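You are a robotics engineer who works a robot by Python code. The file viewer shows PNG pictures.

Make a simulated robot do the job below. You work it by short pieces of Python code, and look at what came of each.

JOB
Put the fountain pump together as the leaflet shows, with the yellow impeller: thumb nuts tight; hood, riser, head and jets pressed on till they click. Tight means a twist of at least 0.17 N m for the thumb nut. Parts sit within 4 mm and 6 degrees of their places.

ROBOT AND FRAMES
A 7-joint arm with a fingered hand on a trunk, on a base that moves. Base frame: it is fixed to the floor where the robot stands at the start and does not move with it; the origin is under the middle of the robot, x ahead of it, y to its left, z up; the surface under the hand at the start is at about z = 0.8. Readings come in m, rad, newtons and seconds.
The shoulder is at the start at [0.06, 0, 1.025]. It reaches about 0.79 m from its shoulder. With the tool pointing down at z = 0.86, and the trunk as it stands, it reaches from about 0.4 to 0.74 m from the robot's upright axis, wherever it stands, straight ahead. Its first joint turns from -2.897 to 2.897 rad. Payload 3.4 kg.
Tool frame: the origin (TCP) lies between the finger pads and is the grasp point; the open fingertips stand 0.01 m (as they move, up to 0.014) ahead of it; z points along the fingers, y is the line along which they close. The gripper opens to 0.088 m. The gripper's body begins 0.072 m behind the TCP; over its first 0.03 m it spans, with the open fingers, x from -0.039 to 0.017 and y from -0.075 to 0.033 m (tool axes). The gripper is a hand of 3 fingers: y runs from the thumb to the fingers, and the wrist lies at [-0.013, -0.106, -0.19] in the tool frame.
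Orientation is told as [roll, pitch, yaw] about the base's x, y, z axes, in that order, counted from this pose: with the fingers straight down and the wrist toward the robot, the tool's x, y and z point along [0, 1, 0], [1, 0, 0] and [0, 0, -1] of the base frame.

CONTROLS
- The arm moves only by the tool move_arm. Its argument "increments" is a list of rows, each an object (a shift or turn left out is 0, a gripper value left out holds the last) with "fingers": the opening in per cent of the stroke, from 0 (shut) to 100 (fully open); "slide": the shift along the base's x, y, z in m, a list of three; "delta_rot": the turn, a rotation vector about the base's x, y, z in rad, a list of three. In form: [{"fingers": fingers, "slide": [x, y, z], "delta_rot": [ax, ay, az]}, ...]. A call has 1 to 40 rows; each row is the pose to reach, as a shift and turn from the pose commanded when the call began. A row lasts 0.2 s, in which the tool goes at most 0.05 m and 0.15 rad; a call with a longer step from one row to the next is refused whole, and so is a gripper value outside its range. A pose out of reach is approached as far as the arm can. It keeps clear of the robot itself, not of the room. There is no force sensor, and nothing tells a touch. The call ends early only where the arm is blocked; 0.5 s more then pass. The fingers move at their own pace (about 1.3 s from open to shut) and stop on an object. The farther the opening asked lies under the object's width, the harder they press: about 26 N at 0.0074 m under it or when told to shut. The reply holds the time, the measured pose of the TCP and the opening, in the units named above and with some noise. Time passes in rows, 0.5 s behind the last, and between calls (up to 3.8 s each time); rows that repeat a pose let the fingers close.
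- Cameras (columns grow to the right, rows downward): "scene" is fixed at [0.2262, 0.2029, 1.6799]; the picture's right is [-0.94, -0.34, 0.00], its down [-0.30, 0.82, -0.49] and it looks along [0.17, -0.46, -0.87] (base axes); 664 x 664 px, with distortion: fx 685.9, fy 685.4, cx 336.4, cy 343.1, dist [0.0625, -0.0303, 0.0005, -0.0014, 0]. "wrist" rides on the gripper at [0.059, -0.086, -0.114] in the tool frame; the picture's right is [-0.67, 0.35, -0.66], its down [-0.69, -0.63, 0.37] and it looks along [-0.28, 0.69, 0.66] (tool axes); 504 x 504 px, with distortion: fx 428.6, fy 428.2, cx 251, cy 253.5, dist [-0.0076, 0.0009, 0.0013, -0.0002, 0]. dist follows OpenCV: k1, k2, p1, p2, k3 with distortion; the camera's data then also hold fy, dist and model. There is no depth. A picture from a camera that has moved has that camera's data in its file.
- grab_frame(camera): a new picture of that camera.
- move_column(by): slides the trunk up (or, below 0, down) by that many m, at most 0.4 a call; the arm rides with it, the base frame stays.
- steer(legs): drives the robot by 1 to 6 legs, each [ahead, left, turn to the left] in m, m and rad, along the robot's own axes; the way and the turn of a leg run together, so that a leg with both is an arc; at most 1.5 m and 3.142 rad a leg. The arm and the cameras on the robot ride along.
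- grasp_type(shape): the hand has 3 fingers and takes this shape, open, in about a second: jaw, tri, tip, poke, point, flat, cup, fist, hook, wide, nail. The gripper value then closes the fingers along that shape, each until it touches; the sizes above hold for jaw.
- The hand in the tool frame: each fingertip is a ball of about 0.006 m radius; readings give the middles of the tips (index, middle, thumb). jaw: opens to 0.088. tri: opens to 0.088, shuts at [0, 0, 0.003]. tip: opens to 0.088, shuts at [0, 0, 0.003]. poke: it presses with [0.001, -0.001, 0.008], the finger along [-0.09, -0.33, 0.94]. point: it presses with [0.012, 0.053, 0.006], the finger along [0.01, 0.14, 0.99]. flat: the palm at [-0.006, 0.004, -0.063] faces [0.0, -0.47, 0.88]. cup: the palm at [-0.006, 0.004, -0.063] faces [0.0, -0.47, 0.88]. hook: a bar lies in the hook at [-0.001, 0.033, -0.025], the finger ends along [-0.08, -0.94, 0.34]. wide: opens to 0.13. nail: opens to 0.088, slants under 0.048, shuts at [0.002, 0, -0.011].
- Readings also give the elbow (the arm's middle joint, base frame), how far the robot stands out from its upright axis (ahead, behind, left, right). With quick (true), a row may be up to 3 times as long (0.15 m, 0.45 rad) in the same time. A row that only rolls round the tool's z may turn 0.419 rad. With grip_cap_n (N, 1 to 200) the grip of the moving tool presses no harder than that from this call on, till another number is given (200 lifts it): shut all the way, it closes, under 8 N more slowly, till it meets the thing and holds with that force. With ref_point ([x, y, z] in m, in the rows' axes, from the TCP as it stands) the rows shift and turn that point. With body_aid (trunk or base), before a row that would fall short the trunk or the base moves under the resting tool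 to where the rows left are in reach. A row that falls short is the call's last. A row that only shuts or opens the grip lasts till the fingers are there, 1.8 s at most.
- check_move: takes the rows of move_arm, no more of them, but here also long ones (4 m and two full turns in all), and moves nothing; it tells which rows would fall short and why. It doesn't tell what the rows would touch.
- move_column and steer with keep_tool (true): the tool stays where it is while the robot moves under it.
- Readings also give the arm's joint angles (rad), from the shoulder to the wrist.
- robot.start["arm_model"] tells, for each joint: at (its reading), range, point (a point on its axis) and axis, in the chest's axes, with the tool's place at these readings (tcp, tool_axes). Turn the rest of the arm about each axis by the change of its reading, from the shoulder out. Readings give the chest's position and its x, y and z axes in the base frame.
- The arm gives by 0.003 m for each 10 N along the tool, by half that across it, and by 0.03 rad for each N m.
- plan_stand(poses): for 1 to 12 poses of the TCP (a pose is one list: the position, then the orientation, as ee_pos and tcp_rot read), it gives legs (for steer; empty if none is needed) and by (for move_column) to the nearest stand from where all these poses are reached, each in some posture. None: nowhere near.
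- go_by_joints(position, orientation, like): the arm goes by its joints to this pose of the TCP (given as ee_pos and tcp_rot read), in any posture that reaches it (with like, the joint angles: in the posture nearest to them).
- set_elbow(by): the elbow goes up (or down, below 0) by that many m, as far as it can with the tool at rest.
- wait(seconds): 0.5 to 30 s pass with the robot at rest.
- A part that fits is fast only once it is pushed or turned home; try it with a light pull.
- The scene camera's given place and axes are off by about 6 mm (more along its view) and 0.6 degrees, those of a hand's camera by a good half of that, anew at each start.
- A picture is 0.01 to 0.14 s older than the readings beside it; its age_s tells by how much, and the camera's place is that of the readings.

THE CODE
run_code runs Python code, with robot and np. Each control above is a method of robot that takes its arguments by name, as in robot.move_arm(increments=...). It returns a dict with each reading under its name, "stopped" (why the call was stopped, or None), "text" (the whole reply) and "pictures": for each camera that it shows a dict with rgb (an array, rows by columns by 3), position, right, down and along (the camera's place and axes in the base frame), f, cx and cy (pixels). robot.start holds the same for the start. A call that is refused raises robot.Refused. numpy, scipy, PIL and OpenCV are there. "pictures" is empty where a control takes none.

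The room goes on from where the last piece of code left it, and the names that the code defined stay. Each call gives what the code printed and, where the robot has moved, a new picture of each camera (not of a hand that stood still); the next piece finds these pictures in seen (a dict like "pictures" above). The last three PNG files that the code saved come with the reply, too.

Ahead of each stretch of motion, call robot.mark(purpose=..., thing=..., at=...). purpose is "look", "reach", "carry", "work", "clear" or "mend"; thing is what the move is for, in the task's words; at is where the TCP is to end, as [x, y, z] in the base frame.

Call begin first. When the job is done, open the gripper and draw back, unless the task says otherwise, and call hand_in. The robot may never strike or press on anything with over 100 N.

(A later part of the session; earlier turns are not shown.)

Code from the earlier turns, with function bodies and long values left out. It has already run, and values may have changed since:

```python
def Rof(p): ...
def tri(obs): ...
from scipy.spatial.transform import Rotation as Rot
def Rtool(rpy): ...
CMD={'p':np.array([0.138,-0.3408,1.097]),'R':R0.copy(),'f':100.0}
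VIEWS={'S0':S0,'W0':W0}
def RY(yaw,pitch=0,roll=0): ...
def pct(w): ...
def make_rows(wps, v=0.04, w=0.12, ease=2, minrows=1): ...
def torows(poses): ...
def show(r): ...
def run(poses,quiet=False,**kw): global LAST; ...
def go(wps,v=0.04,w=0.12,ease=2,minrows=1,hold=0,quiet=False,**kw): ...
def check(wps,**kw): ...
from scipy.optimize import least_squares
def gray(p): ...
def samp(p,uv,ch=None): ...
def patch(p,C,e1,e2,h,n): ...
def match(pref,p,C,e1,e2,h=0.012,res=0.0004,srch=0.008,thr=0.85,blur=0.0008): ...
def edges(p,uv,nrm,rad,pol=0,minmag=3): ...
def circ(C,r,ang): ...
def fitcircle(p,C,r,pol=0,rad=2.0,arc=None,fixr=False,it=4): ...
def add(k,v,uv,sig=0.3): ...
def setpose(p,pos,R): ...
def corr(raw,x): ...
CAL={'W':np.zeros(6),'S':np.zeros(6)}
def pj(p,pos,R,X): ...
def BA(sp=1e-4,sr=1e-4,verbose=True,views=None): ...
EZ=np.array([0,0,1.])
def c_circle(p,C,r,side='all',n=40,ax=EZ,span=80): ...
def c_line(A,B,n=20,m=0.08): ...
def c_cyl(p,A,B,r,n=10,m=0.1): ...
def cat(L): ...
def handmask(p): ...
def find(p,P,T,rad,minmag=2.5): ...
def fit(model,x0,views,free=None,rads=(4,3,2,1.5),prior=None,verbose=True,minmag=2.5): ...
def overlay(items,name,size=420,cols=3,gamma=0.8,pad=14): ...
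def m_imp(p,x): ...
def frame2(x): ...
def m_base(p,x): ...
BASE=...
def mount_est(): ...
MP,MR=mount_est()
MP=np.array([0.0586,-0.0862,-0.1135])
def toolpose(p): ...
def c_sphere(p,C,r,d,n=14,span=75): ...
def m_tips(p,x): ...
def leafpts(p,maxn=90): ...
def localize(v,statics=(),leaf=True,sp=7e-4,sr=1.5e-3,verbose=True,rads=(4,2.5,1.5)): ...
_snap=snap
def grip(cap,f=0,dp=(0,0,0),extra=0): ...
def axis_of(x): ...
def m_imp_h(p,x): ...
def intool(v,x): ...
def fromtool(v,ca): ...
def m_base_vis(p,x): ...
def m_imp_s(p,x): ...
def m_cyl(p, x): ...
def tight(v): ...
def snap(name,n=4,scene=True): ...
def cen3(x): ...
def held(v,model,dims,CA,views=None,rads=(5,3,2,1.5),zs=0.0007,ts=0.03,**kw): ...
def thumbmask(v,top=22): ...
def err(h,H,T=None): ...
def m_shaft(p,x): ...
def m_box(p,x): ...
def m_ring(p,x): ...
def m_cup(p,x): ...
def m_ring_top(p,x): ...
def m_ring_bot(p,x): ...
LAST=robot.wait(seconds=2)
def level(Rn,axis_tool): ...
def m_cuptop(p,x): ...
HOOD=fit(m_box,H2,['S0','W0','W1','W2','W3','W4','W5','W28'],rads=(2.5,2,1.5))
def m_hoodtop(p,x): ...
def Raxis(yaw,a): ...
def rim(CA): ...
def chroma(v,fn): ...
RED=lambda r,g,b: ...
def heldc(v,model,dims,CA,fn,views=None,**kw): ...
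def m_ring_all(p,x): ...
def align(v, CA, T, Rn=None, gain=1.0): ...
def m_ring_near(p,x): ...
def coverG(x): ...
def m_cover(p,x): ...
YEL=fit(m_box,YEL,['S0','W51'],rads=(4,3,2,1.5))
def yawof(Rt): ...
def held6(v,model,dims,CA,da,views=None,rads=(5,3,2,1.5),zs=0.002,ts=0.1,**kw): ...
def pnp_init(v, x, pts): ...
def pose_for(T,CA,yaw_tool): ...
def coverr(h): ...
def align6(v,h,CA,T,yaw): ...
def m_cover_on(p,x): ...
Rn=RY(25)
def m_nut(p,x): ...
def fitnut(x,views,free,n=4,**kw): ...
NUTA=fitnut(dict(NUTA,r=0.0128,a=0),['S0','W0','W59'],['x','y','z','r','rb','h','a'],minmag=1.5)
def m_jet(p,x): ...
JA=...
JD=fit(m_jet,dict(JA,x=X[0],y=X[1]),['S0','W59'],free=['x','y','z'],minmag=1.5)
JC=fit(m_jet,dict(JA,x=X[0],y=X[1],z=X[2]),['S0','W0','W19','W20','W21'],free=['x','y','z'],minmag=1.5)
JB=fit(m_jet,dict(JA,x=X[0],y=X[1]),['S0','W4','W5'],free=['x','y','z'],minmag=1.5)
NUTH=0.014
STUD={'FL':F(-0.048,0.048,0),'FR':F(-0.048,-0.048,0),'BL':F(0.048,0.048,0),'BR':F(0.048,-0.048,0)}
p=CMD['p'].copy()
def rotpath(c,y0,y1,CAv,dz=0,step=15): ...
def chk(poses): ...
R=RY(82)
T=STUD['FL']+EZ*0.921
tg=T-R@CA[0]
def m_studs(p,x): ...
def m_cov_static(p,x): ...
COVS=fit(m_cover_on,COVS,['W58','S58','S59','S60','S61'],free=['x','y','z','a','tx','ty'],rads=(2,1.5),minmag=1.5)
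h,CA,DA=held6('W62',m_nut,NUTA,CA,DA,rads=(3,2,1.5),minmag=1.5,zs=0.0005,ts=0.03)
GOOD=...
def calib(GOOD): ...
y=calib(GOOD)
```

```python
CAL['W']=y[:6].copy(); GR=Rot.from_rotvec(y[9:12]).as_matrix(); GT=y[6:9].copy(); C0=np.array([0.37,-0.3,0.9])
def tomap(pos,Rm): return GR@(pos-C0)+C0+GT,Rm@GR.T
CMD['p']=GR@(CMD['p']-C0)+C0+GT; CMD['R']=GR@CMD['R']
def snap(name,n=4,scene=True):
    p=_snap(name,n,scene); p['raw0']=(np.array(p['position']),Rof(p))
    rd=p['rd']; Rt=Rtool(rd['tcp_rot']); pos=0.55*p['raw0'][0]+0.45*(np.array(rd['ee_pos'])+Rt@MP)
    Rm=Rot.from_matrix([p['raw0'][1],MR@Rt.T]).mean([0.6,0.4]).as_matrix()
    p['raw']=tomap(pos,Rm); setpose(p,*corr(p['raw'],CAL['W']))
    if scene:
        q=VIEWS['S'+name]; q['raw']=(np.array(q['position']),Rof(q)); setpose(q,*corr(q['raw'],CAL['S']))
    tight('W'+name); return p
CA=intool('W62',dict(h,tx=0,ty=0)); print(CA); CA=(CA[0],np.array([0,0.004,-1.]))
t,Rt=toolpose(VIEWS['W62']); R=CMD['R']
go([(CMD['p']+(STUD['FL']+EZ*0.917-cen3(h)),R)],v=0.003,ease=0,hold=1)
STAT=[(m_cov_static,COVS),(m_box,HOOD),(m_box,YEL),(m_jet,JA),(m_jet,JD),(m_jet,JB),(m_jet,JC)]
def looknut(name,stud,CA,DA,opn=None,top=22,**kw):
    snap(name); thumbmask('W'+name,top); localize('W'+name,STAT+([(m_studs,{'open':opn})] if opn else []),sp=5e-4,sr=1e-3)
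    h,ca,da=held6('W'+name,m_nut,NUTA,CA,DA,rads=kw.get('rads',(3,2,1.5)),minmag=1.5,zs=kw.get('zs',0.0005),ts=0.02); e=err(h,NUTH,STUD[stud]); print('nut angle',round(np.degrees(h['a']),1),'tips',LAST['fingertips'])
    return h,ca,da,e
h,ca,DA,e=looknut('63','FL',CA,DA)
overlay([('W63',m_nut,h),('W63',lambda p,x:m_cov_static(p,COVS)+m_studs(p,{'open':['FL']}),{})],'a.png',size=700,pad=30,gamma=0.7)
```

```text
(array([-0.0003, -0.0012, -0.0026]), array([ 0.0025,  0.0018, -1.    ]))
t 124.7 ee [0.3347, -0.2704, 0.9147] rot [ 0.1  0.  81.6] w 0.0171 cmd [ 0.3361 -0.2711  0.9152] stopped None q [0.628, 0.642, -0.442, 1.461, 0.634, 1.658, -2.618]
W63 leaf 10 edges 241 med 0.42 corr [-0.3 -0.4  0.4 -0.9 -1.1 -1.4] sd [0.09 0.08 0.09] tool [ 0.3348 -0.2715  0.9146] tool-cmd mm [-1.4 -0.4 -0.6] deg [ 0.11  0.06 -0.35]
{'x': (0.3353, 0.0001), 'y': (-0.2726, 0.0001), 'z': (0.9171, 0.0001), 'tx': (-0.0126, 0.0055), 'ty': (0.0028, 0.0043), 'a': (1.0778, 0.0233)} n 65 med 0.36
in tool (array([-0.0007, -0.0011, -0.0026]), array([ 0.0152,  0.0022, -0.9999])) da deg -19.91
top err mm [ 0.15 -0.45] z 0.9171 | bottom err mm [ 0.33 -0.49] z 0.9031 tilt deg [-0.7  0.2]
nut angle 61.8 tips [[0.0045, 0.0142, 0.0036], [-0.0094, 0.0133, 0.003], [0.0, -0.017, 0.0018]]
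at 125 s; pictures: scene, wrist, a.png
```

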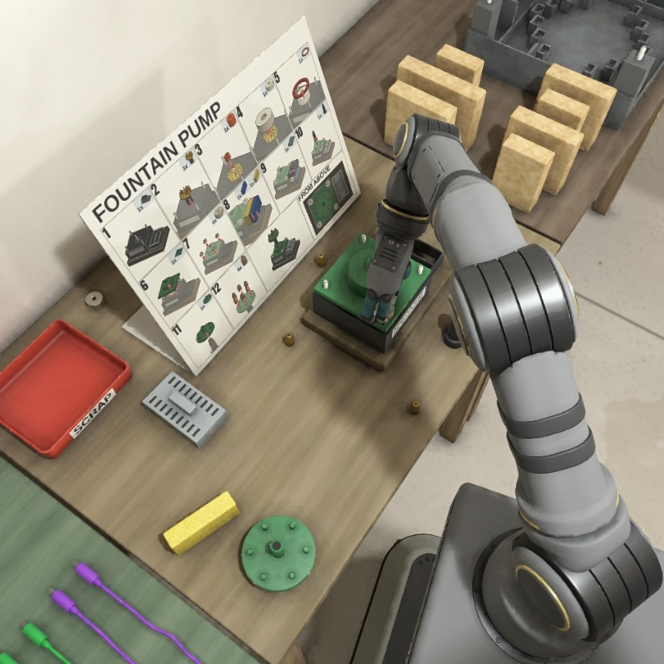

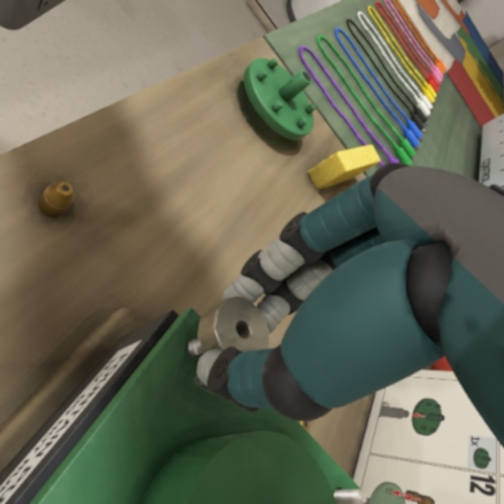

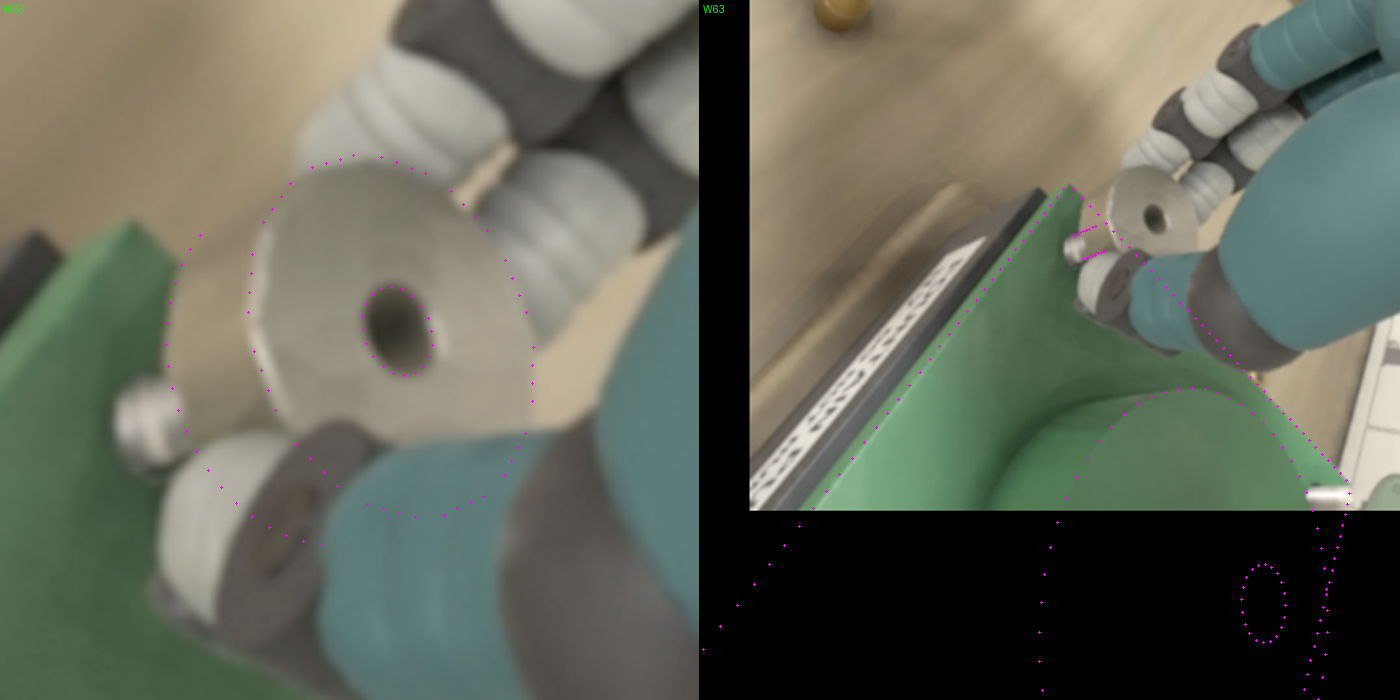

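```python
p=CMD['p']+[-0.0002,0.0004,0]
run([(p+[0,0,-dz],R,0) for dz in (0.001,0.003,0.005,0.006)])
h,ca,DA,e=looknut('64','FL',CA,DA)
overlay([('W64',m_nut,h)],'a.png',size=600,pad=30,gamma=0.7)
```

```text
t 125.6 ee [0.3356, -0.2687, 0.9119] rot [ 0.   0.  81.6] w 0.0172 cmd [ 0.3359 -0.2707  0.9092] stopped None q [0.627, 0.644, -0.44, 1.471, 0.635, 1.648, -2.62]
W64 leaf 10 edges 237 med 0.42 corr [-0.3  0.6 -0.1 -0.3 -0.6 -0.5] sd [0.09 0.08 0.09] tool [ 0.3352 -0.2697  0.9118] tool-cmd mm [-0.7  1.   2.7] deg [ 0.1   0.03 -0.33]
{'x': (0.3364, 0.0001), 'y': (-0.2703, 0.0001), 'z': (0.9144, 0.0001), 'tx': (-0.0002, 0.0042), 'ty': (0.0085, 0.006), 'a': (1.0831, 0.0221)} n 64 med 0.25
in tool (array([-0.0013, -0.0004, -0.0026]), array([ 0.0032,  0.0096, -0.9999])) da deg -19.62
top err mm [1.32 1.86] z 0.9144 | bottom err mm [1.32 1.74] z 0.9004 tilt deg [-0.   0.5]
nut angle 62.1 tips [[0.0041, 0.0131, 0.0033], [-0.0094, 0.0133, 0.003], [-0.0011, -0.0169, 0.0018]]
at 126 s; pictures: scene, wrist, a.png
```

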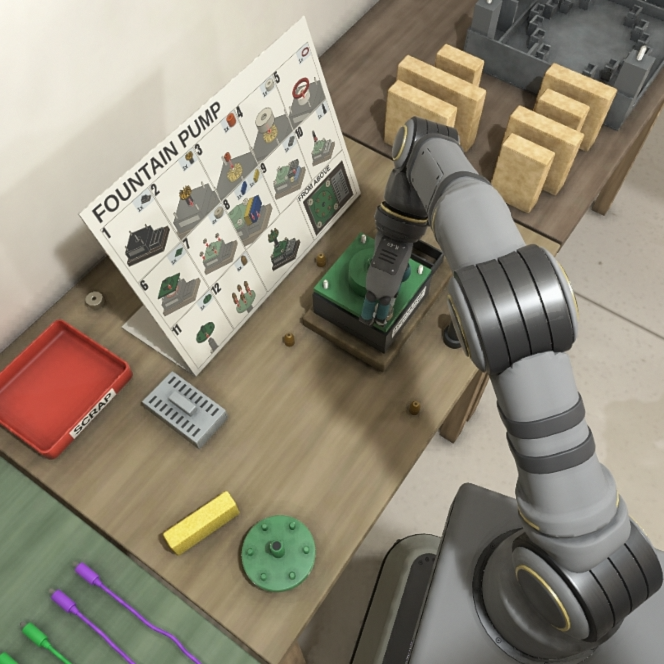

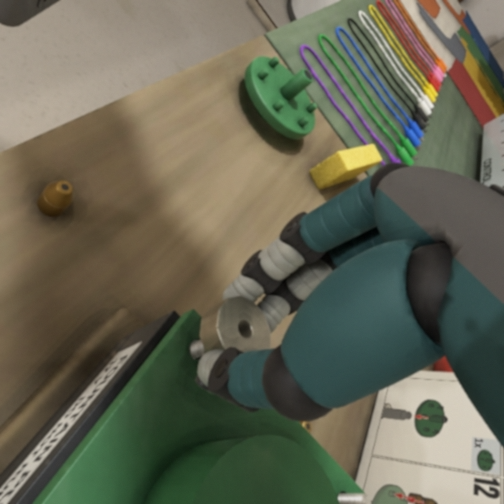

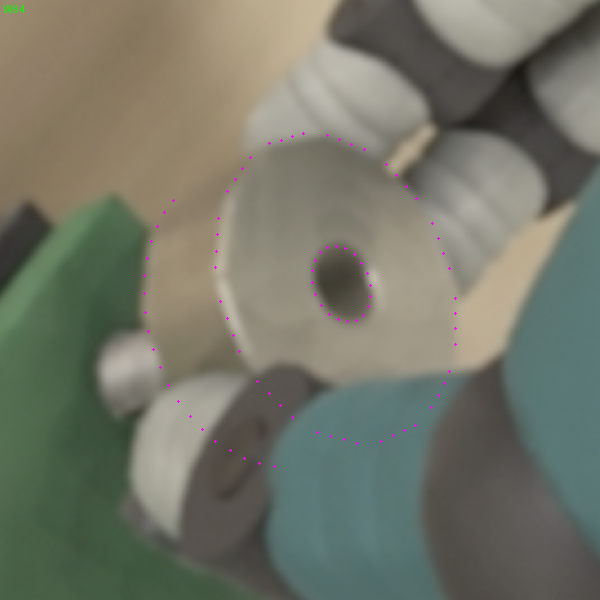

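```python
robot.mark(purpose='work',thing='thumb nut',at=[0.335,-0.271,0.905])
CN=np.array([-0.0007,-0.0011,-0.0026])
def cur_yaw(): return np.degrees(yawof(CMD['R']))
def twist(c0,c1,y1,step=12,f=None,ease=True,cn=None,**kw):
    # turn about the nut's axis from the present heading to y1 while its top goes from c0 to c1
    cn=CN if cn is None else cn; y0=cur_yaw(); n=max(2,int(np.ceil(abs(y1-y0)/step))+(1 if ease else 0))
    wt=np.ones(n); 
    if ease and n>2: wt[0]=wt[-1]=0.5
    s=np.cumsum(wt)/wt.sum(); poses=[]
    for q in s:
        Rr_=Rot.from_rotvec(EZ*np.radians((y1-y0)*q)).as_matrix()@CMD['R']
        poses.append((np.array(c0)*(1-q)+np.array(c1)*q-Rr_@cn,Rr_,CMD['f'] if f is None else f))
    return poses
c0=STUD['FL']+[0.0006,-0.0003,0.9138]
run([(c0-CMD['R']@CN,CMD['R'],0)]+twist(c0,c0-[0,0,0.0005],35,step=8))
h,ca,DA,e=looknut('65','FL',(CN,CA[1]),DA,zs=0.002)
overlay([('W65',m_nut,h),('S65',m_nut,h)],'a.png',size=600,pad=30,gamma=0.7)
```

```text
t 127.7 ee [0.3368, -0.2697, 0.9086] rot [-0.1  0.1 34.7] w 0.0171 cmd [ 0.3362 -0.2713  0.9107] stopped None q [0.557, 0.414, -0.572, 1.852, 0.927, 1.239, -2.166]
W65 leaf 11 edges 210 med 0.46 corr [ 0.3  0.1 -0.8 -0.6  1.6 -0.6] sd [0.1  0.14 0.13] tool [ 0.336  -0.2708  0.91  ] tool-cmd mm [-0.2  0.5 -0.7] deg [-0.07  0.07 -0.28]
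{'x': (0.3346, 0.0004), 'y': (-0.2717, 0.0001), 'z': (0.9135, 0.0004), 'tx': (0.0092, 0.0049), 'ty': (0.0046, 0.005), 'a': (0.227, 0.0335)} n 62 med 0.26
in tool (array([ 0.0001, -0.0017, -0.0035]), array([-0.0008,  0.0081, -1.    ])) da deg -21.71
top err mm [-0.51  0.52] z 0.9135 | bottom err mm [-0.64  0.46] z 0.8995 tilt deg [0.5 0.3]
nut angle 13.0 tips [[0.0055, 0.014, 0.0029], [-0.0094, 0.0133, 0.003], [-0.0003, -0.0159, 0.0017]]
at 128 s; pictures: scene, wrist, a.png
```

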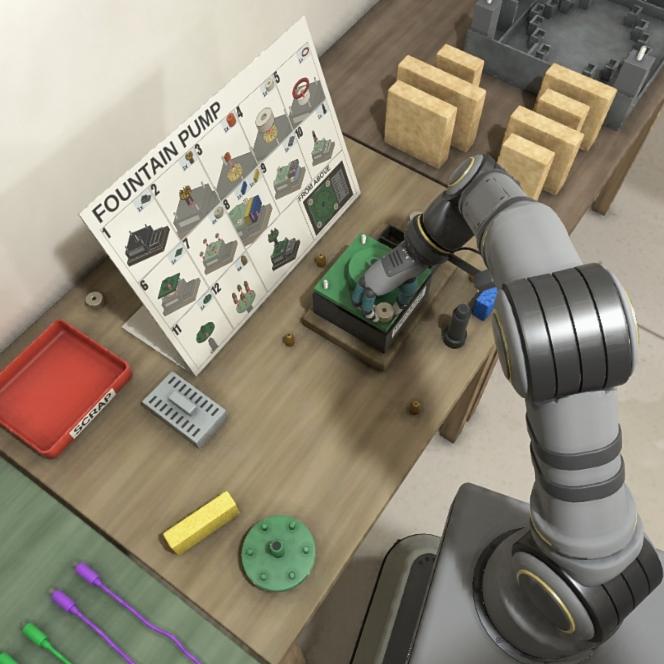

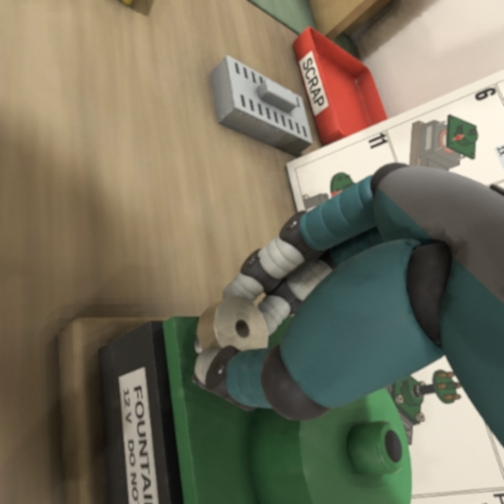

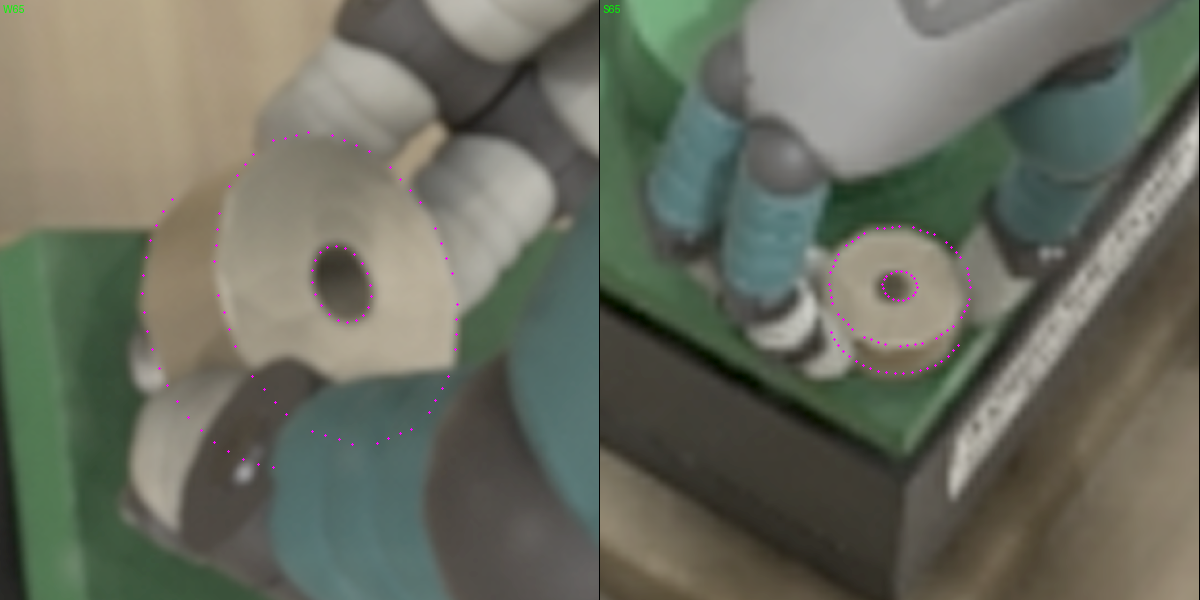

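```python
def looknut(name,stud,CA,DA,opn=None,top=22,scene=True,zs=0.002,rads=(3,2,1.5),take=True):
    if take: snap(name)
    thumbmask('W'+name,top); localize('W'+name,STAT+([(m_studs,{'open':opn})] if opn else []),sp=5e-4,sr=1e-3)
    h,ca,da=held6('W'+name,m_nut,NUTA,CA,DA,['W'+name]+(['S'+name] if scene else []),rads=rads,minmag=1.5,zs=zs,ts=0.02); e=err(h,NUTH,STUD[stud]); print('nut angle',round(np.degrees(h['a']),1),'tips',LAST['fingertips'])
    return h,ca,da,e
h,ca,DA,e=looknut('65','FL',(CN,CA[1]),DA,take=False)
c0=STUD['FL']+[0.0002,-0.0004,0.9133]
run(twist(c0-[0,0,0.002],c0-[0,0,0.0055],-12,step=8))
h,ca,DA,e=looknut('66','FL',(CN,CA[1]),DA,rads=(5,3,2,1.5))
overlay([('W66',m_nut,h),('S66',m_nut,h)],'a.png',size=600,pad=30,gamma=0.7)
```

```text
W65 leaf 11 edges 210 med 0.46 corr [ 0.3  0.1 -0.8 -0.6  1.6 -0.6] sd [0.1  0.14 0.13] tool [ 0.336  -0.2708  0.91  ] tool-cmd mm [-0.2  0.5 -0.7] deg [-0.07  0.07 -0.28]
{'x': (0.3359, 0.0001), 'y': (-0.2716, 0.0), 'z': (0.9121, 0.0001), 'tx': (-0.0001, 0.0043), 'ty': (0.0051, 0.0051), 'a': (0.1857, 0.0259)} n 145 med 0.19
in tool (array([-0.0006, -0.0006, -0.0021]), array([ 0.005 ,  0.0007, -1.    ])) da deg -24.08
top err mm [0.78 0.6 ] z 0.9121 | bottom err mm [0.78 0.52] z 0.8981 tilt deg [-0.   0.3]
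nut angle 10.6 tips [[0.0055, 0.014, 0.0029], [-0.0094, 0.0133, 0.003], [-0.0003, -0.0159, 0.0017]]
t 129.5 ee [0.3365, -0.2702, 0.9043] rot [ -0.2  -0.2 -11.9] w 0.0171 cmd [ 0.3365 -0.2721  0.9052] stopped None q [0.394, 0.122, -0.62, 2.224, 1.066, 0.592, -1.637]
code11:14: RuntimeWarning: invalid value encountered in sqrt
  c=r/D; s=np.sqrt(1-c*c); o=[c_line(A+r*(c*a+k*s*b),B+r*(c*a+k*s*b),n,m) for k in(-1,1)]
code11:25: RuntimeWarning: invalid value encountered in cast
  c=np.clip(uv,0,N-1).astype(int); ok&=M[c[:,1],c[:,0]]==0
Traceback (most recent call last):
  File "code74", line 10, in <module>
    h,ca,DA,e=looknut('66','FL',(CN,CA[1]),DA,rads=(5,3,2,1.5))
              ~~~~~~~^^^^^^^^^^^^^^^^^^^^^^^^^^^^^^^^^^^^^^^^^^
  File "code74", line 4, in looknut
    thumbmask('W'+name,top); localize('W'+name,STAT+([(m_studs,{'open':opn})] if opn else []),sp=5e-4,sr=1e-3)
                             ~~~~~~~~^^^^^^^^^^^^^^^^^^^^^^^^^^^^^^^^^^^^^^^^^^^^^^^^^^^^^^^^^^^^^^^^^^^^^^^^^
  File "code13", line 33, in localize
    P,T=cat([c for m,xx in statics for c in m(p,xx)]); e,nr,ok=find(p,P,T,rad); E=(P[ok],e[ok],nr[ok])
                                                               ~~~~^^^^^^^^^^^
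  File "code11", line 25, in find
    c=np.clip(uv,0,N-1).astype(int); ok&=M[c[:,1],c[:,0]]==0
                                         ~^^^^^^^^^^^^^^^
IndexError: index -9223372036854775808 is out of bounds for axis 0 with size 504
at 130 s; pictures: scene, wrist
```

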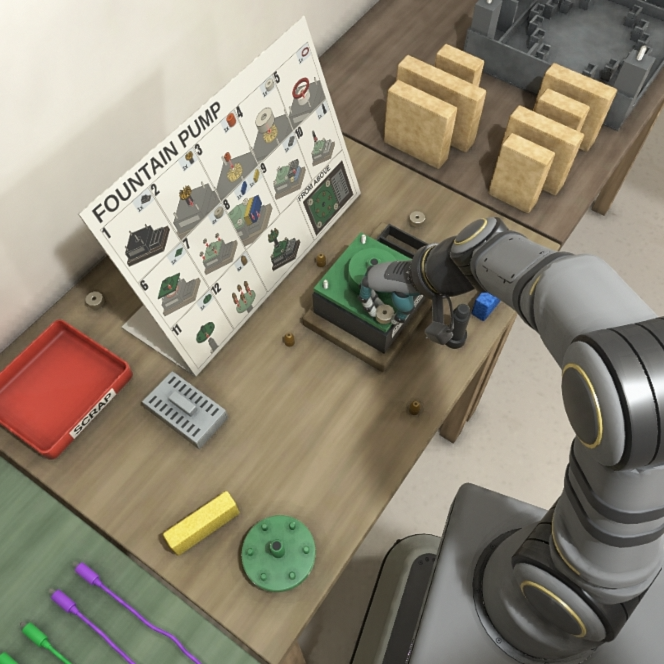

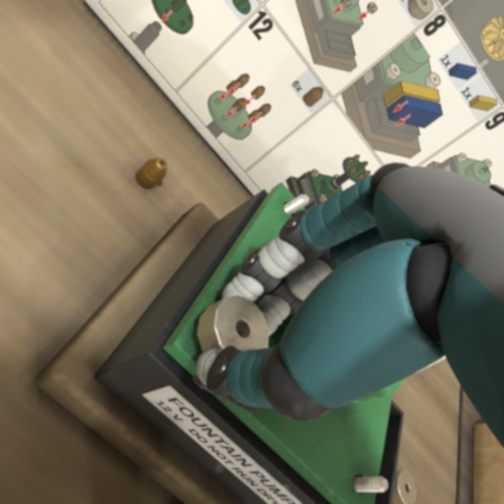

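```python
def c_cyl(p,A,B,r,n=10,m=0.1):
    A=np.array(A,float);B=np.array(B,float); ax=(B-A)/np.linalg.norm(B-A); d=p['position']-A; a=d-ax*(d@ax); D=np.linalg.norm(a); a/=D; b=np.cross(ax,a)
    c=min(r/D,0.95); s=np.sqrt(1-c*c); o=[c_line(A+r*(c*a+k*s*b),B+r*(c*a+k*s*b),n,m) for k in(-1,1)]
    return np.r_[o[0][0],o[1][0]],np.r_[o[0][1],o[1][1]]
_find=find
def find(p,P,T,rad,minmag=2.5):
    c=(P-p['position'])@Rof(p).T; bad=(c[:,2]<0.02)|(np.abs(c[:,:2]).max(1)>0.75*c[:,2])
    P=P.copy(); P[bad]=p['position']+0.3*np.array(p['along'])
    e,nr,ok=_find(p,P,T,rad,minmag); return e,nr,ok&~bad
h,ca,DA,e=looknut('66','FL',(CN,CA[1]),DA,rads=(5,3,2,1.5),take=False)
overlay([('W66',m_nut,h),('S66',m_nut,h)],'a.png',size=600,pad=30,gamma=0.7)
```

```text
W66 leaf 76 edges 166 med 0.36 corr [-0.2  1.  -1.2 -4.2  1.   2.4] sd [0.1  0.14 0.1 ] tool [ 0.3354 -0.2712  0.9048] tool-cmd mm [-1.1  0.9 -0.4] deg [-0.37 -0.25  0.43]
{'x': (0.335, 0.0001), 'y': (-0.2721, 0.0001), 'z': (0.9066, 0.0002), 'tx': (-0.0008, 0.0041), 'ty': (0.0209, 0.005), 'a': (-0.6141, 0.0212)} n 148 med 0.16
in tool (array([-0.001 , -0.0002, -0.0018]), array([ 0.0159,  0.0001, -0.9999])) da deg -23.62
top err mm [-0.15  0.11] z 0.9066 | bottom err mm [-0.13 -0.18] z 0.8926 tilt deg [-0.   1.2]
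nut angle -35.2 tips [[0.0055, 0.014, 0.0029], [-0.0094, 0.0133, 0.003], [-0.0003, -0.0159, 0.0017]]
at 130 s; pictures: a.png
```

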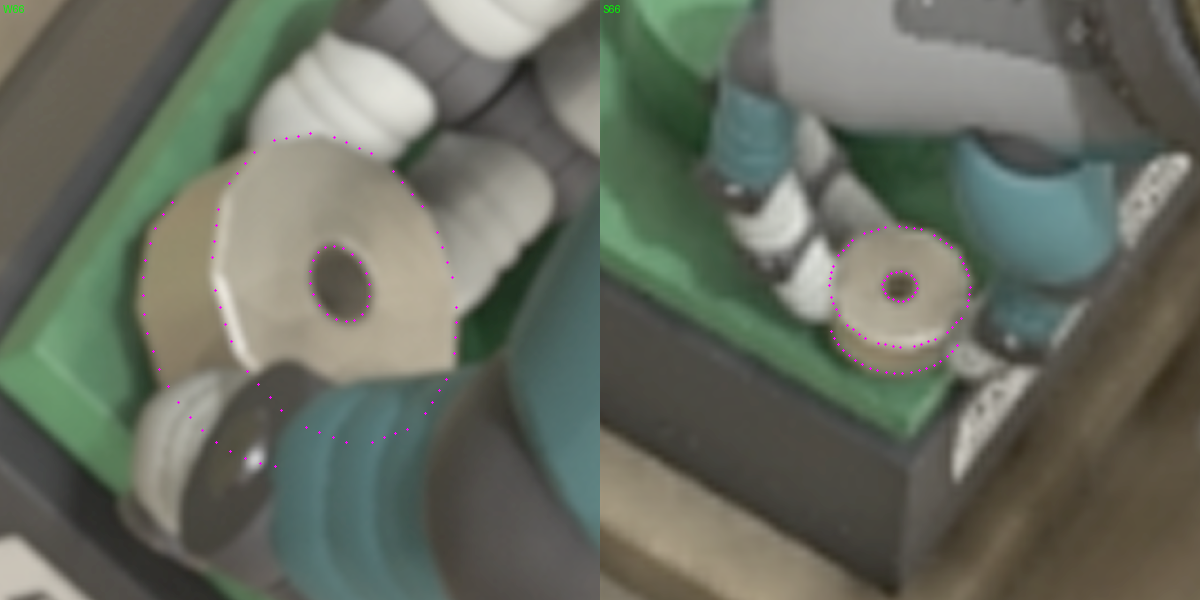

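```python
p=CMD['p'].copy()
run([(p+[0.0001,0,-dz],CMD['R'],0) for dz in (0.002,0.004,0.0055)])
h,ca,DA,e=looknut('67','FL',ca,DA,rads=(5,3,2,1.5))
overlay([('W67',m_nut,h),('S67',m_nut,h)],'a.png',size=600,pad=30,gamma=0.7)
```

```text
t 130.4 ee [0.3361, -0.2708, 0.9022] rot [ -0.2  -0.3 -11.9] w 0.0176 cmd [ 0.3366 -0.2721  0.8997] stopped None q [0.4, 0.134, -0.616, 2.222, 1.091, 0.593, -1.66]
W67 leaf 74 edges 178 med 0.36 corr [-0.   0.7 -0.  -1.4 -1.6 -0.2] sd [0.1  0.13 0.1 ] tool [ 0.3361 -0.272   0.9024] tool-cmd mm [-0.6  0.2  2.7] deg [-0.37 -0.43  0.14]
{'x': (0.3352, 0.0001), 'y': (-0.2727, 0.0001), 'z': (0.9051, 0.0002), 'tx': (-0.0072, 0.0051), 'ty': (0.0114, 0.0058), 'a': (-0.6156, 0.0228)} n 149 med 0.18
in tool (array([-0.0009, -0.0006, -0.0027]), array([ 0.0058, -0.0011, -1.    ])) da deg -23.41
top err mm [ 0.14 -0.49] z 0.9051 | bottom err mm [ 0.24 -0.64] z 0.8911 tilt deg [-0.4  0.7]
nut angle -35.3 tips [[0.0044, 0.0125, 0.0033], [-0.0088, 0.0114, 0.0023], [-0.0003, -0.0159, 0.0017]]
at 130 s; pictures: scene, wrist, a.png
```

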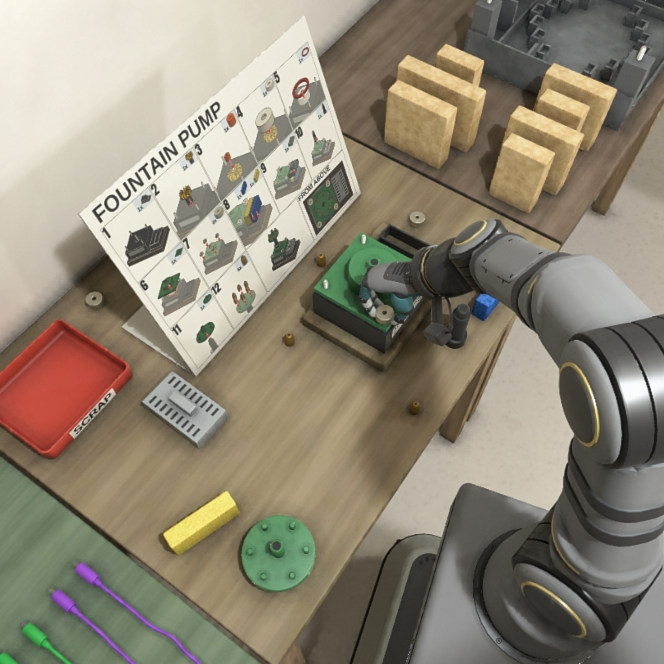

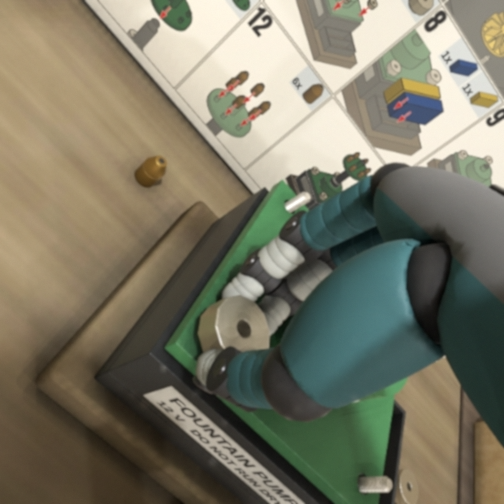

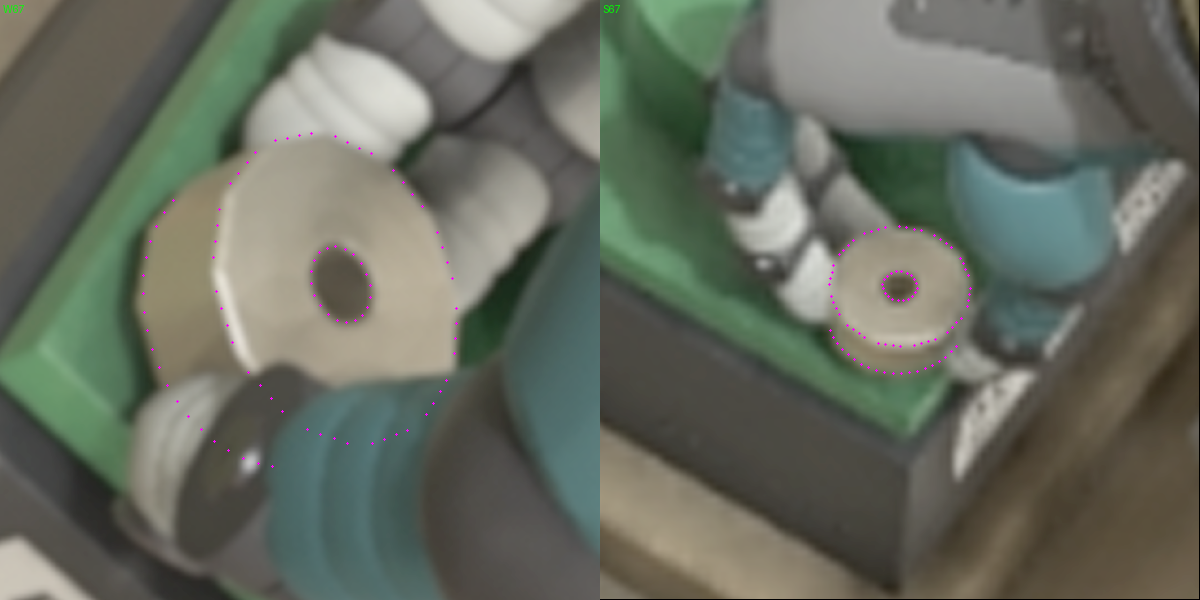

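```python
CN=np.array([-0.0009,-0.0006,-0.0025])
def rolls(p,R,y1,f,step=17):
    y0=np.degrees(yawof(R)); n=max(1,int(np.ceil(abs(y1-y0)/step))); ax=-R[:,2]
    return [(p,Rot.from_rotvec(ax*np.radians((y1-y0)*(i+1)/n)).as_matrix()@R,f) for i in range(n)]
def twist(R,c0,c1,y1,step=8.4,f=0,cn=None):
    cn=CN if cn is None else cn; y0=np.degrees(yawof(R)); n=max(2,int(np.ceil(abs(y1-y0)/step))+1)
    wt=np.ones(n); wt[0]=wt[-1]=0.5
    s=np.cumsum(wt)/wt.sum(); poses=[]
    for q in s:
        Rr_=Rot.from_rotvec(EZ*np.radians((y1-y0)*q)).as_matrix()@R
        poses.append((np.array(c0)*(1-q)+np.array(c1)*q-Rr_@cn,Rr_,f))
    return poses
def stroke(c,ys,ye,ztop,cap=14,push=0.0008,adv=0.0004,off=(0,0,0),fo=41,regrip=True):
    c=np.array([c[0],c[1],ztop])-np.array(off); poses=[]; R=CMD['R']
    if regrip:
        Rs=RY(ys); ps=c-Rs@CN; p=CMD['p']
        poses+=[(p,R,fo)]
        pm=np.array([ps[0],ps[1],ps[2]]); R1=Rot.from_rotvec(EZ*np.radians(6)).as_matrix()@RY(np.degrees(yawof(R)))
        poses+=[(pm,R1,fo)]+rolls(pm,R1,ys,fo); R=poses[-1][1]
        poses+=[(pm,R,fo),(pm,R,0),(pm,R,0)]
    poses+=twist(R,c-EZ*push,c-EZ*(push+adv),ye)
    return run(poses,grip_cap_n=cap)
stroke(STUD['FL'],84,-8,0.9051,off=(-0.0007,0.0003,-0.0005),push=0.0012)
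h,ca,DA,e=looknut('68','FL',(CN,CA[1]),DA,rads=(4,3,2,1.5))
overlay([('W68',m_nut,h),('S68',m_nut,h)],'a.png',size=600,pad=30,gamma=0.7)
```

```text
t 137.5 ee [0.335, -0.2705, 0.9024] rot [ 0.1 -0.2 -8.2] w 0.0155 cmd [ 0.3365 -0.2717  0.9015] stopped None q [0.391, 0.159, -0.644, 2.197, 1.087, 0.656, -1.71]
W68 leaf 78 edges 157 med 0.36 corr [-0.7 -0.1  0.4 -0.6 -0.8 -0. ] sd [0.11 0.15 0.1 ] tool [ 0.3354 -0.272   0.9012] tool-cmd mm [-1.2 -0.3 -0.3] deg [-0.13 -0.19 -0.18]
{'x': (0.3352, 0.0001), 'y': (-0.2724, 0.0001), 'z': (0.9053, 0.0002), 'tx': (-0.0039, 0.0055), 'ty': (0.0084, 0.0051), 'a': (-0.5675, 0.0191)} n 150 med 0.17
in tool (array([-0.0004, -0.0001, -0.004 ]), array([ 0.0059, -0.0015, -1.    ])) da deg -24.34
top err mm [ 0.13 -0.17] z 0.9053 | bottom err mm [ 0.18 -0.29] z 0.8913 tilt deg [-0.2  0.5]
nut angle -32.5 tips [[0.0068, 0.0139, 0.0028], [-0.0098, 0.0119, 0.0029], [-0.0019, -0.0153, 0.0021]]
at 138 s; pictures: scene, wrist, a.png
```

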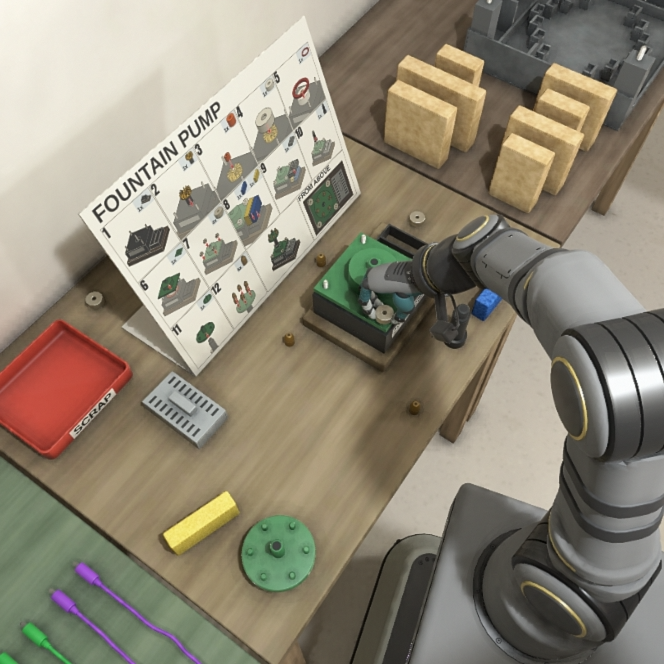

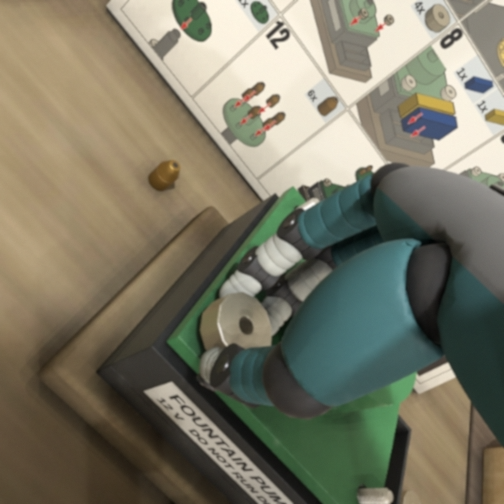

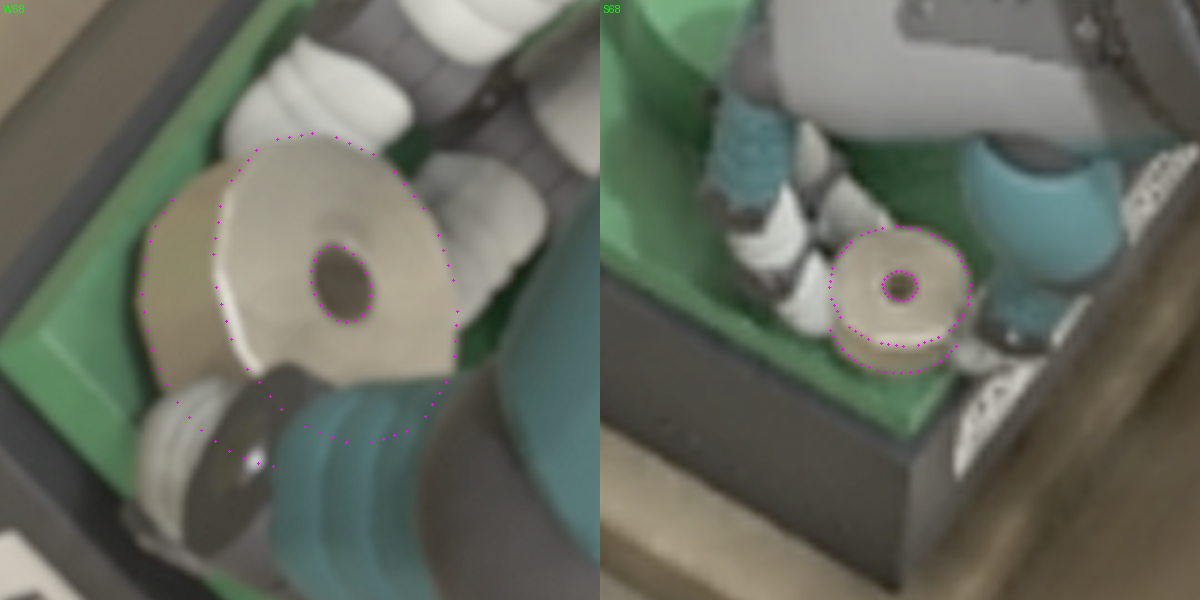

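```python
def regrip(c,ys,ztop,cap=14,off=(0,0,0),fo=41):
    c=np.array([c[0],c[1],ztop])-np.array(off); R=CMD['R']; Rs=RY(ys); pm=c-Rs@CN; p=CMD['p']
    R1=Rot.from_rotvec(EZ*np.radians(6)).as_matrix()@RY(np.degrees(yawof(R)))
    poses=[(p,R,fo),(pm,R1,fo)]+rolls(pm,R1,ys,fo); R=poses[-1][1]
    return poses+[(pm,R,fo),(pm,R,0),(pm,R,0)]
OFF=np.array([-0.0009,0.0,-0.0004])
run(regrip(STUD['FL'],84,0.9052,off=OFF),grip_cap_n=14)
h0,ca,DA,e=looknut('69','FL',(CN,CA[1]),h['a']-np.radians(84),scene=False,zs=0.0005,rads=(4,3,2,1.5))
c=STUD['FL']+EZ*0.9045-OFF
run(twist(CMD['R'],c,c,39))
snap('70'); thumbmask('W70',22); localize('W70',STAT,sp=5e-4,sr=1e-3); print(LAST['fingertips'])
h1=fitnut(dict(NUTA,x=STUD['FL'][0],y=STUD['FL'][1],z=0.905,a=0),['W70','S70'],['x','y','z','a'],n=6,minmag=1.5,rads=(3,2,1.5))
h0=fitnut(dict(h0,a=0),['W69'],['x','y','a'],n=6,minmag=1.5,rads=(3,2,1.5))
overlay([('W69',m_nut,h0),('W70',m_nut,h1)],'a.png',size=700,pad=20,gamma=0.8)
```

```text
t 142.3 ee [0.3347, -0.2692, 0.902] rot [-0.3 -0.1 84.1] w 0.0147 cmd [ 0.3352 -0.2715  0.9031] stopped None q [0.607, 0.668, -0.463, 1.468, 0.639, 1.649, -2.674]
W69 leaf 9 edges 196 med 0.32 corr [-0.2 -0.3 -0.2  0.3 -0.9 -1.6] sd [0.08 0.09 0.09] tool [ 0.3344 -0.2702  0.9022] tool-cmd mm [-0.8  1.3 -0.9] deg [ 0.09 -0.27 -0.01]
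{'x': (0.3347, 0.0002), 'y': (-0.2728, 0.0002), 'z': (0.9062, 0.0003), 'tx': (-0.0034, 0.0039), 'ty': (0.0001, 0.0049), 'a': (-0.6158, 0.026)} n 64 med 0.2
in tool (array([-0.0007, -0.0025, -0.0041]), array([-0.0012,  0.0018, -1.    ])) da deg -119.27
top err mm [-0.36 -0.57] z 0.9062 | bottom err mm [-0.31 -0.57] z 0.8922 tilt deg [-0.2  0. ]
nut angle -35.3 tips [[0.0051, 0.0125, 0.0044], [-0.0095, 0.0116, 0.0036], [0.0001, -0.0174, 0.0024]]
t 144.2 ee [0.3359, -0.2682, 0.9006] rot [-0.2 -0.2 38.8] w 0.0147 cmd [ 0.3359 -0.2711  0.9024] stopped None q [0.583, 0.45, -0.546, 1.824, 0.916, 1.272, -2.225]
W70 leaf 8 edges 237 med 0.62 corr [ 0.2 -0.7 -1.5  1.2  1.4  0. ] sd [0.1  0.17 0.14] tool [ 0.335  -0.27    0.9024] tool-cmd mm [-0.9  1.1 -0. ] deg [-0.04 -0.1  -0.16]
[[0.0057, 0.012, 0.004], [-0.0095, 0.0116, 0.0036], [0.0001, -0.0174, 0.0024]]
{'x': 0.3349, 'y': -0.2719, 'z': 0.9055, 'a': 0.2297} a deg 13.2 score 0.373
{'x': 0.3347, 'y': -0.2727, 'a': -0.0426} a deg 27.6 score 0.325
at 144 s; pictures: scene, wrist, a.png
```

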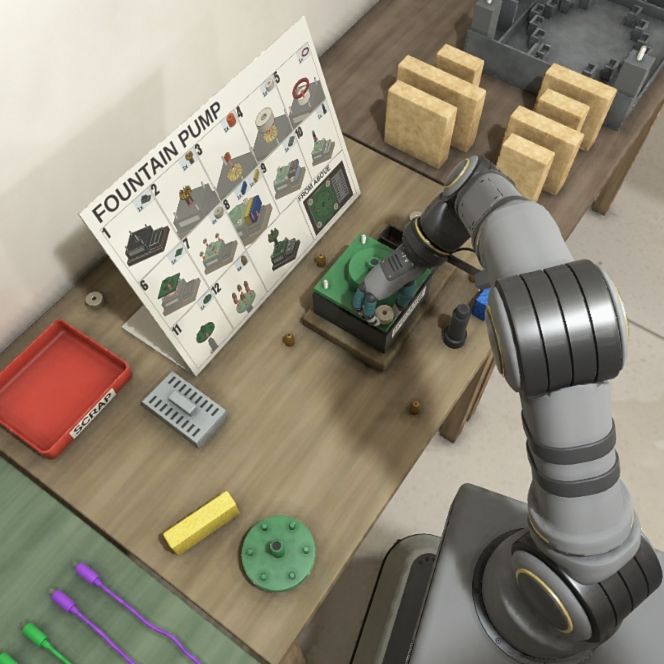

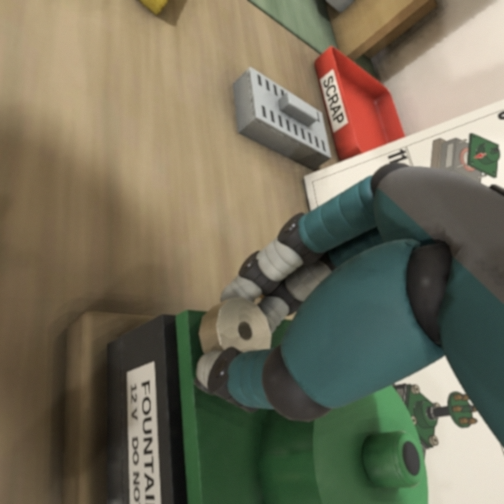

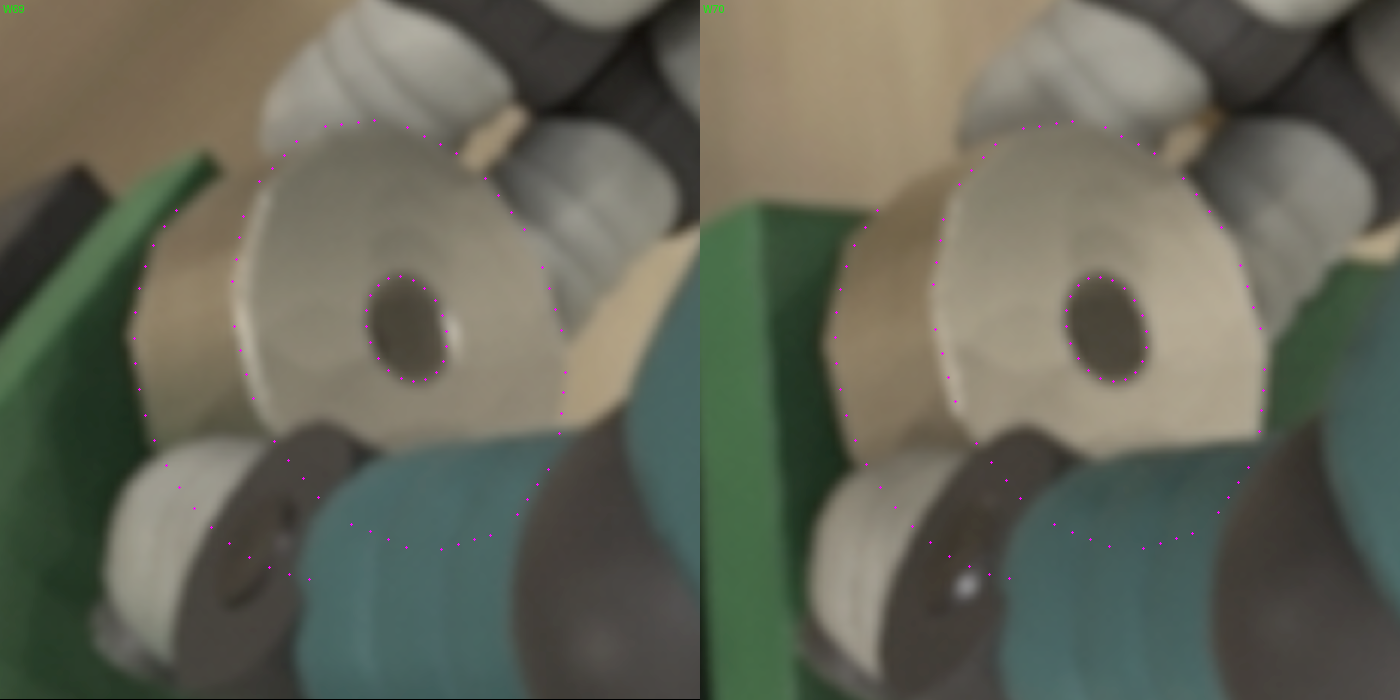

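```python
CN=np.array([-0.0007,-0.0012,-0.0032])
c=STUD['FL']+EZ*0.9052-OFF
run(twist(CMD['R'],c-EZ*0.002,c-EZ*0.0028,-2))
def nutstate(name,stud,z0,take=True,scene=True):
    if take: snap(name)
    thumbmask('W'+name,22); localize('W'+name,STAT,sp=5e-4,sr=1e-3); print('tips',VIEWS['W'+name]['rd']['fingertips'])
    h=fitnut(dict(NUTA,x=STUD[stud][0],y=STUD[stud][1],z=z0,a=0),['W'+name]+(['S'+name] if scene else []),['x','y','z','a'],n=4,minmag=1.5,rads=(4,3,2,1.5),prior=None if scene else {'x':(STUD[stud][0],0.0001),'y':(STUD[stud][1],0.0001)})
    print('   off axis mm',np.round(1000*(cen3(h)-STUD[stud])[:2],2),'in tool',intool('W'+name,h)[0]); return h
h=nutstate('71','FL',0.905)
run(regrip(STUD['FL'],84,0.905,off=OFF)+twist(RY(84),c-EZ*0.0025,c-EZ*0.003,-2)[:],grip_cap_n=14)
h2=nutstate('72','FL',0.9045)
overlay([('W71',m_nut,h),('W72',m_nut,h2),('S71',m_nut,h),('S72',m_nut,h2)],'a.png',size=600,cols=2,pad=20,gamma=0.8)
```

```text
t 145.9 ee [0.337, -0.2715, 0.9014] rot [ 0.  -0.3 -2.2] w 0.0142 cmd [ 0.3372 -0.2715  0.8996] stopped None q [0.414, 0.204, -0.644, 2.152, 1.087, 0.752, -1.796]
W71 leaf 85 edges 170 med 0.43 corr [-1.1 -0.3 -0.3 -1.2 -0.4  3.4] sd [0.11 0.15 0.09] tool [ 0.337  -0.2714  0.9011] tool-cmd mm [-0.2  0.1  1.5] deg [-0.2  -0.14  0.04]
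tips [[0.0057, 0.012, 0.004], [-0.0085, 0.0114, 0.0037], [0.001, -0.0165, 0.0033]]
{'x': 0.3351, 'y': -0.2719, 'z': 0.9054, 'a': 0.4687} a deg 26.9 score 0.282
   off axis mm [-0.01  0.29] in tool [-0.0006 -0.0019 -0.0043]
t 152.9 ee [0.336, -0.2707, 0.8998] rot [-0.4 -0.3 -2.3] w 0.0133 cmd [ 0.3372 -0.2715  0.8994] stopped None q [0.405, 0.206, -0.656, 2.157, 1.1, 0.749, -1.808]
W72 leaf 84 edges 154 med 0.42 corr [ 0.2 -0.2  0.5 -1.9  0.1 -0. ] sd [0.11 0.16 0.1 ] tool [ 0.3363 -0.2722  0.8998] tool-cmd mm [-0.9 -0.6  0.4] deg [-0.27 -0.31 -0.17]
tips [[0.0052, 0.0132, 0.0038], [-0.0094, 0.0108, 0.0032], [0.001, -0.0165, 0.0033]]
{'x': 0.3351, 'y': -0.272, 'z': 0.9049, 'a': 0.0095} a deg 0.5 score 0.313
   off axis mm [-0.04  0.19] in tool [ 0.0001 -0.0012 -0.0051]
at 153 s; pictures: scene, wrist, a.png
```

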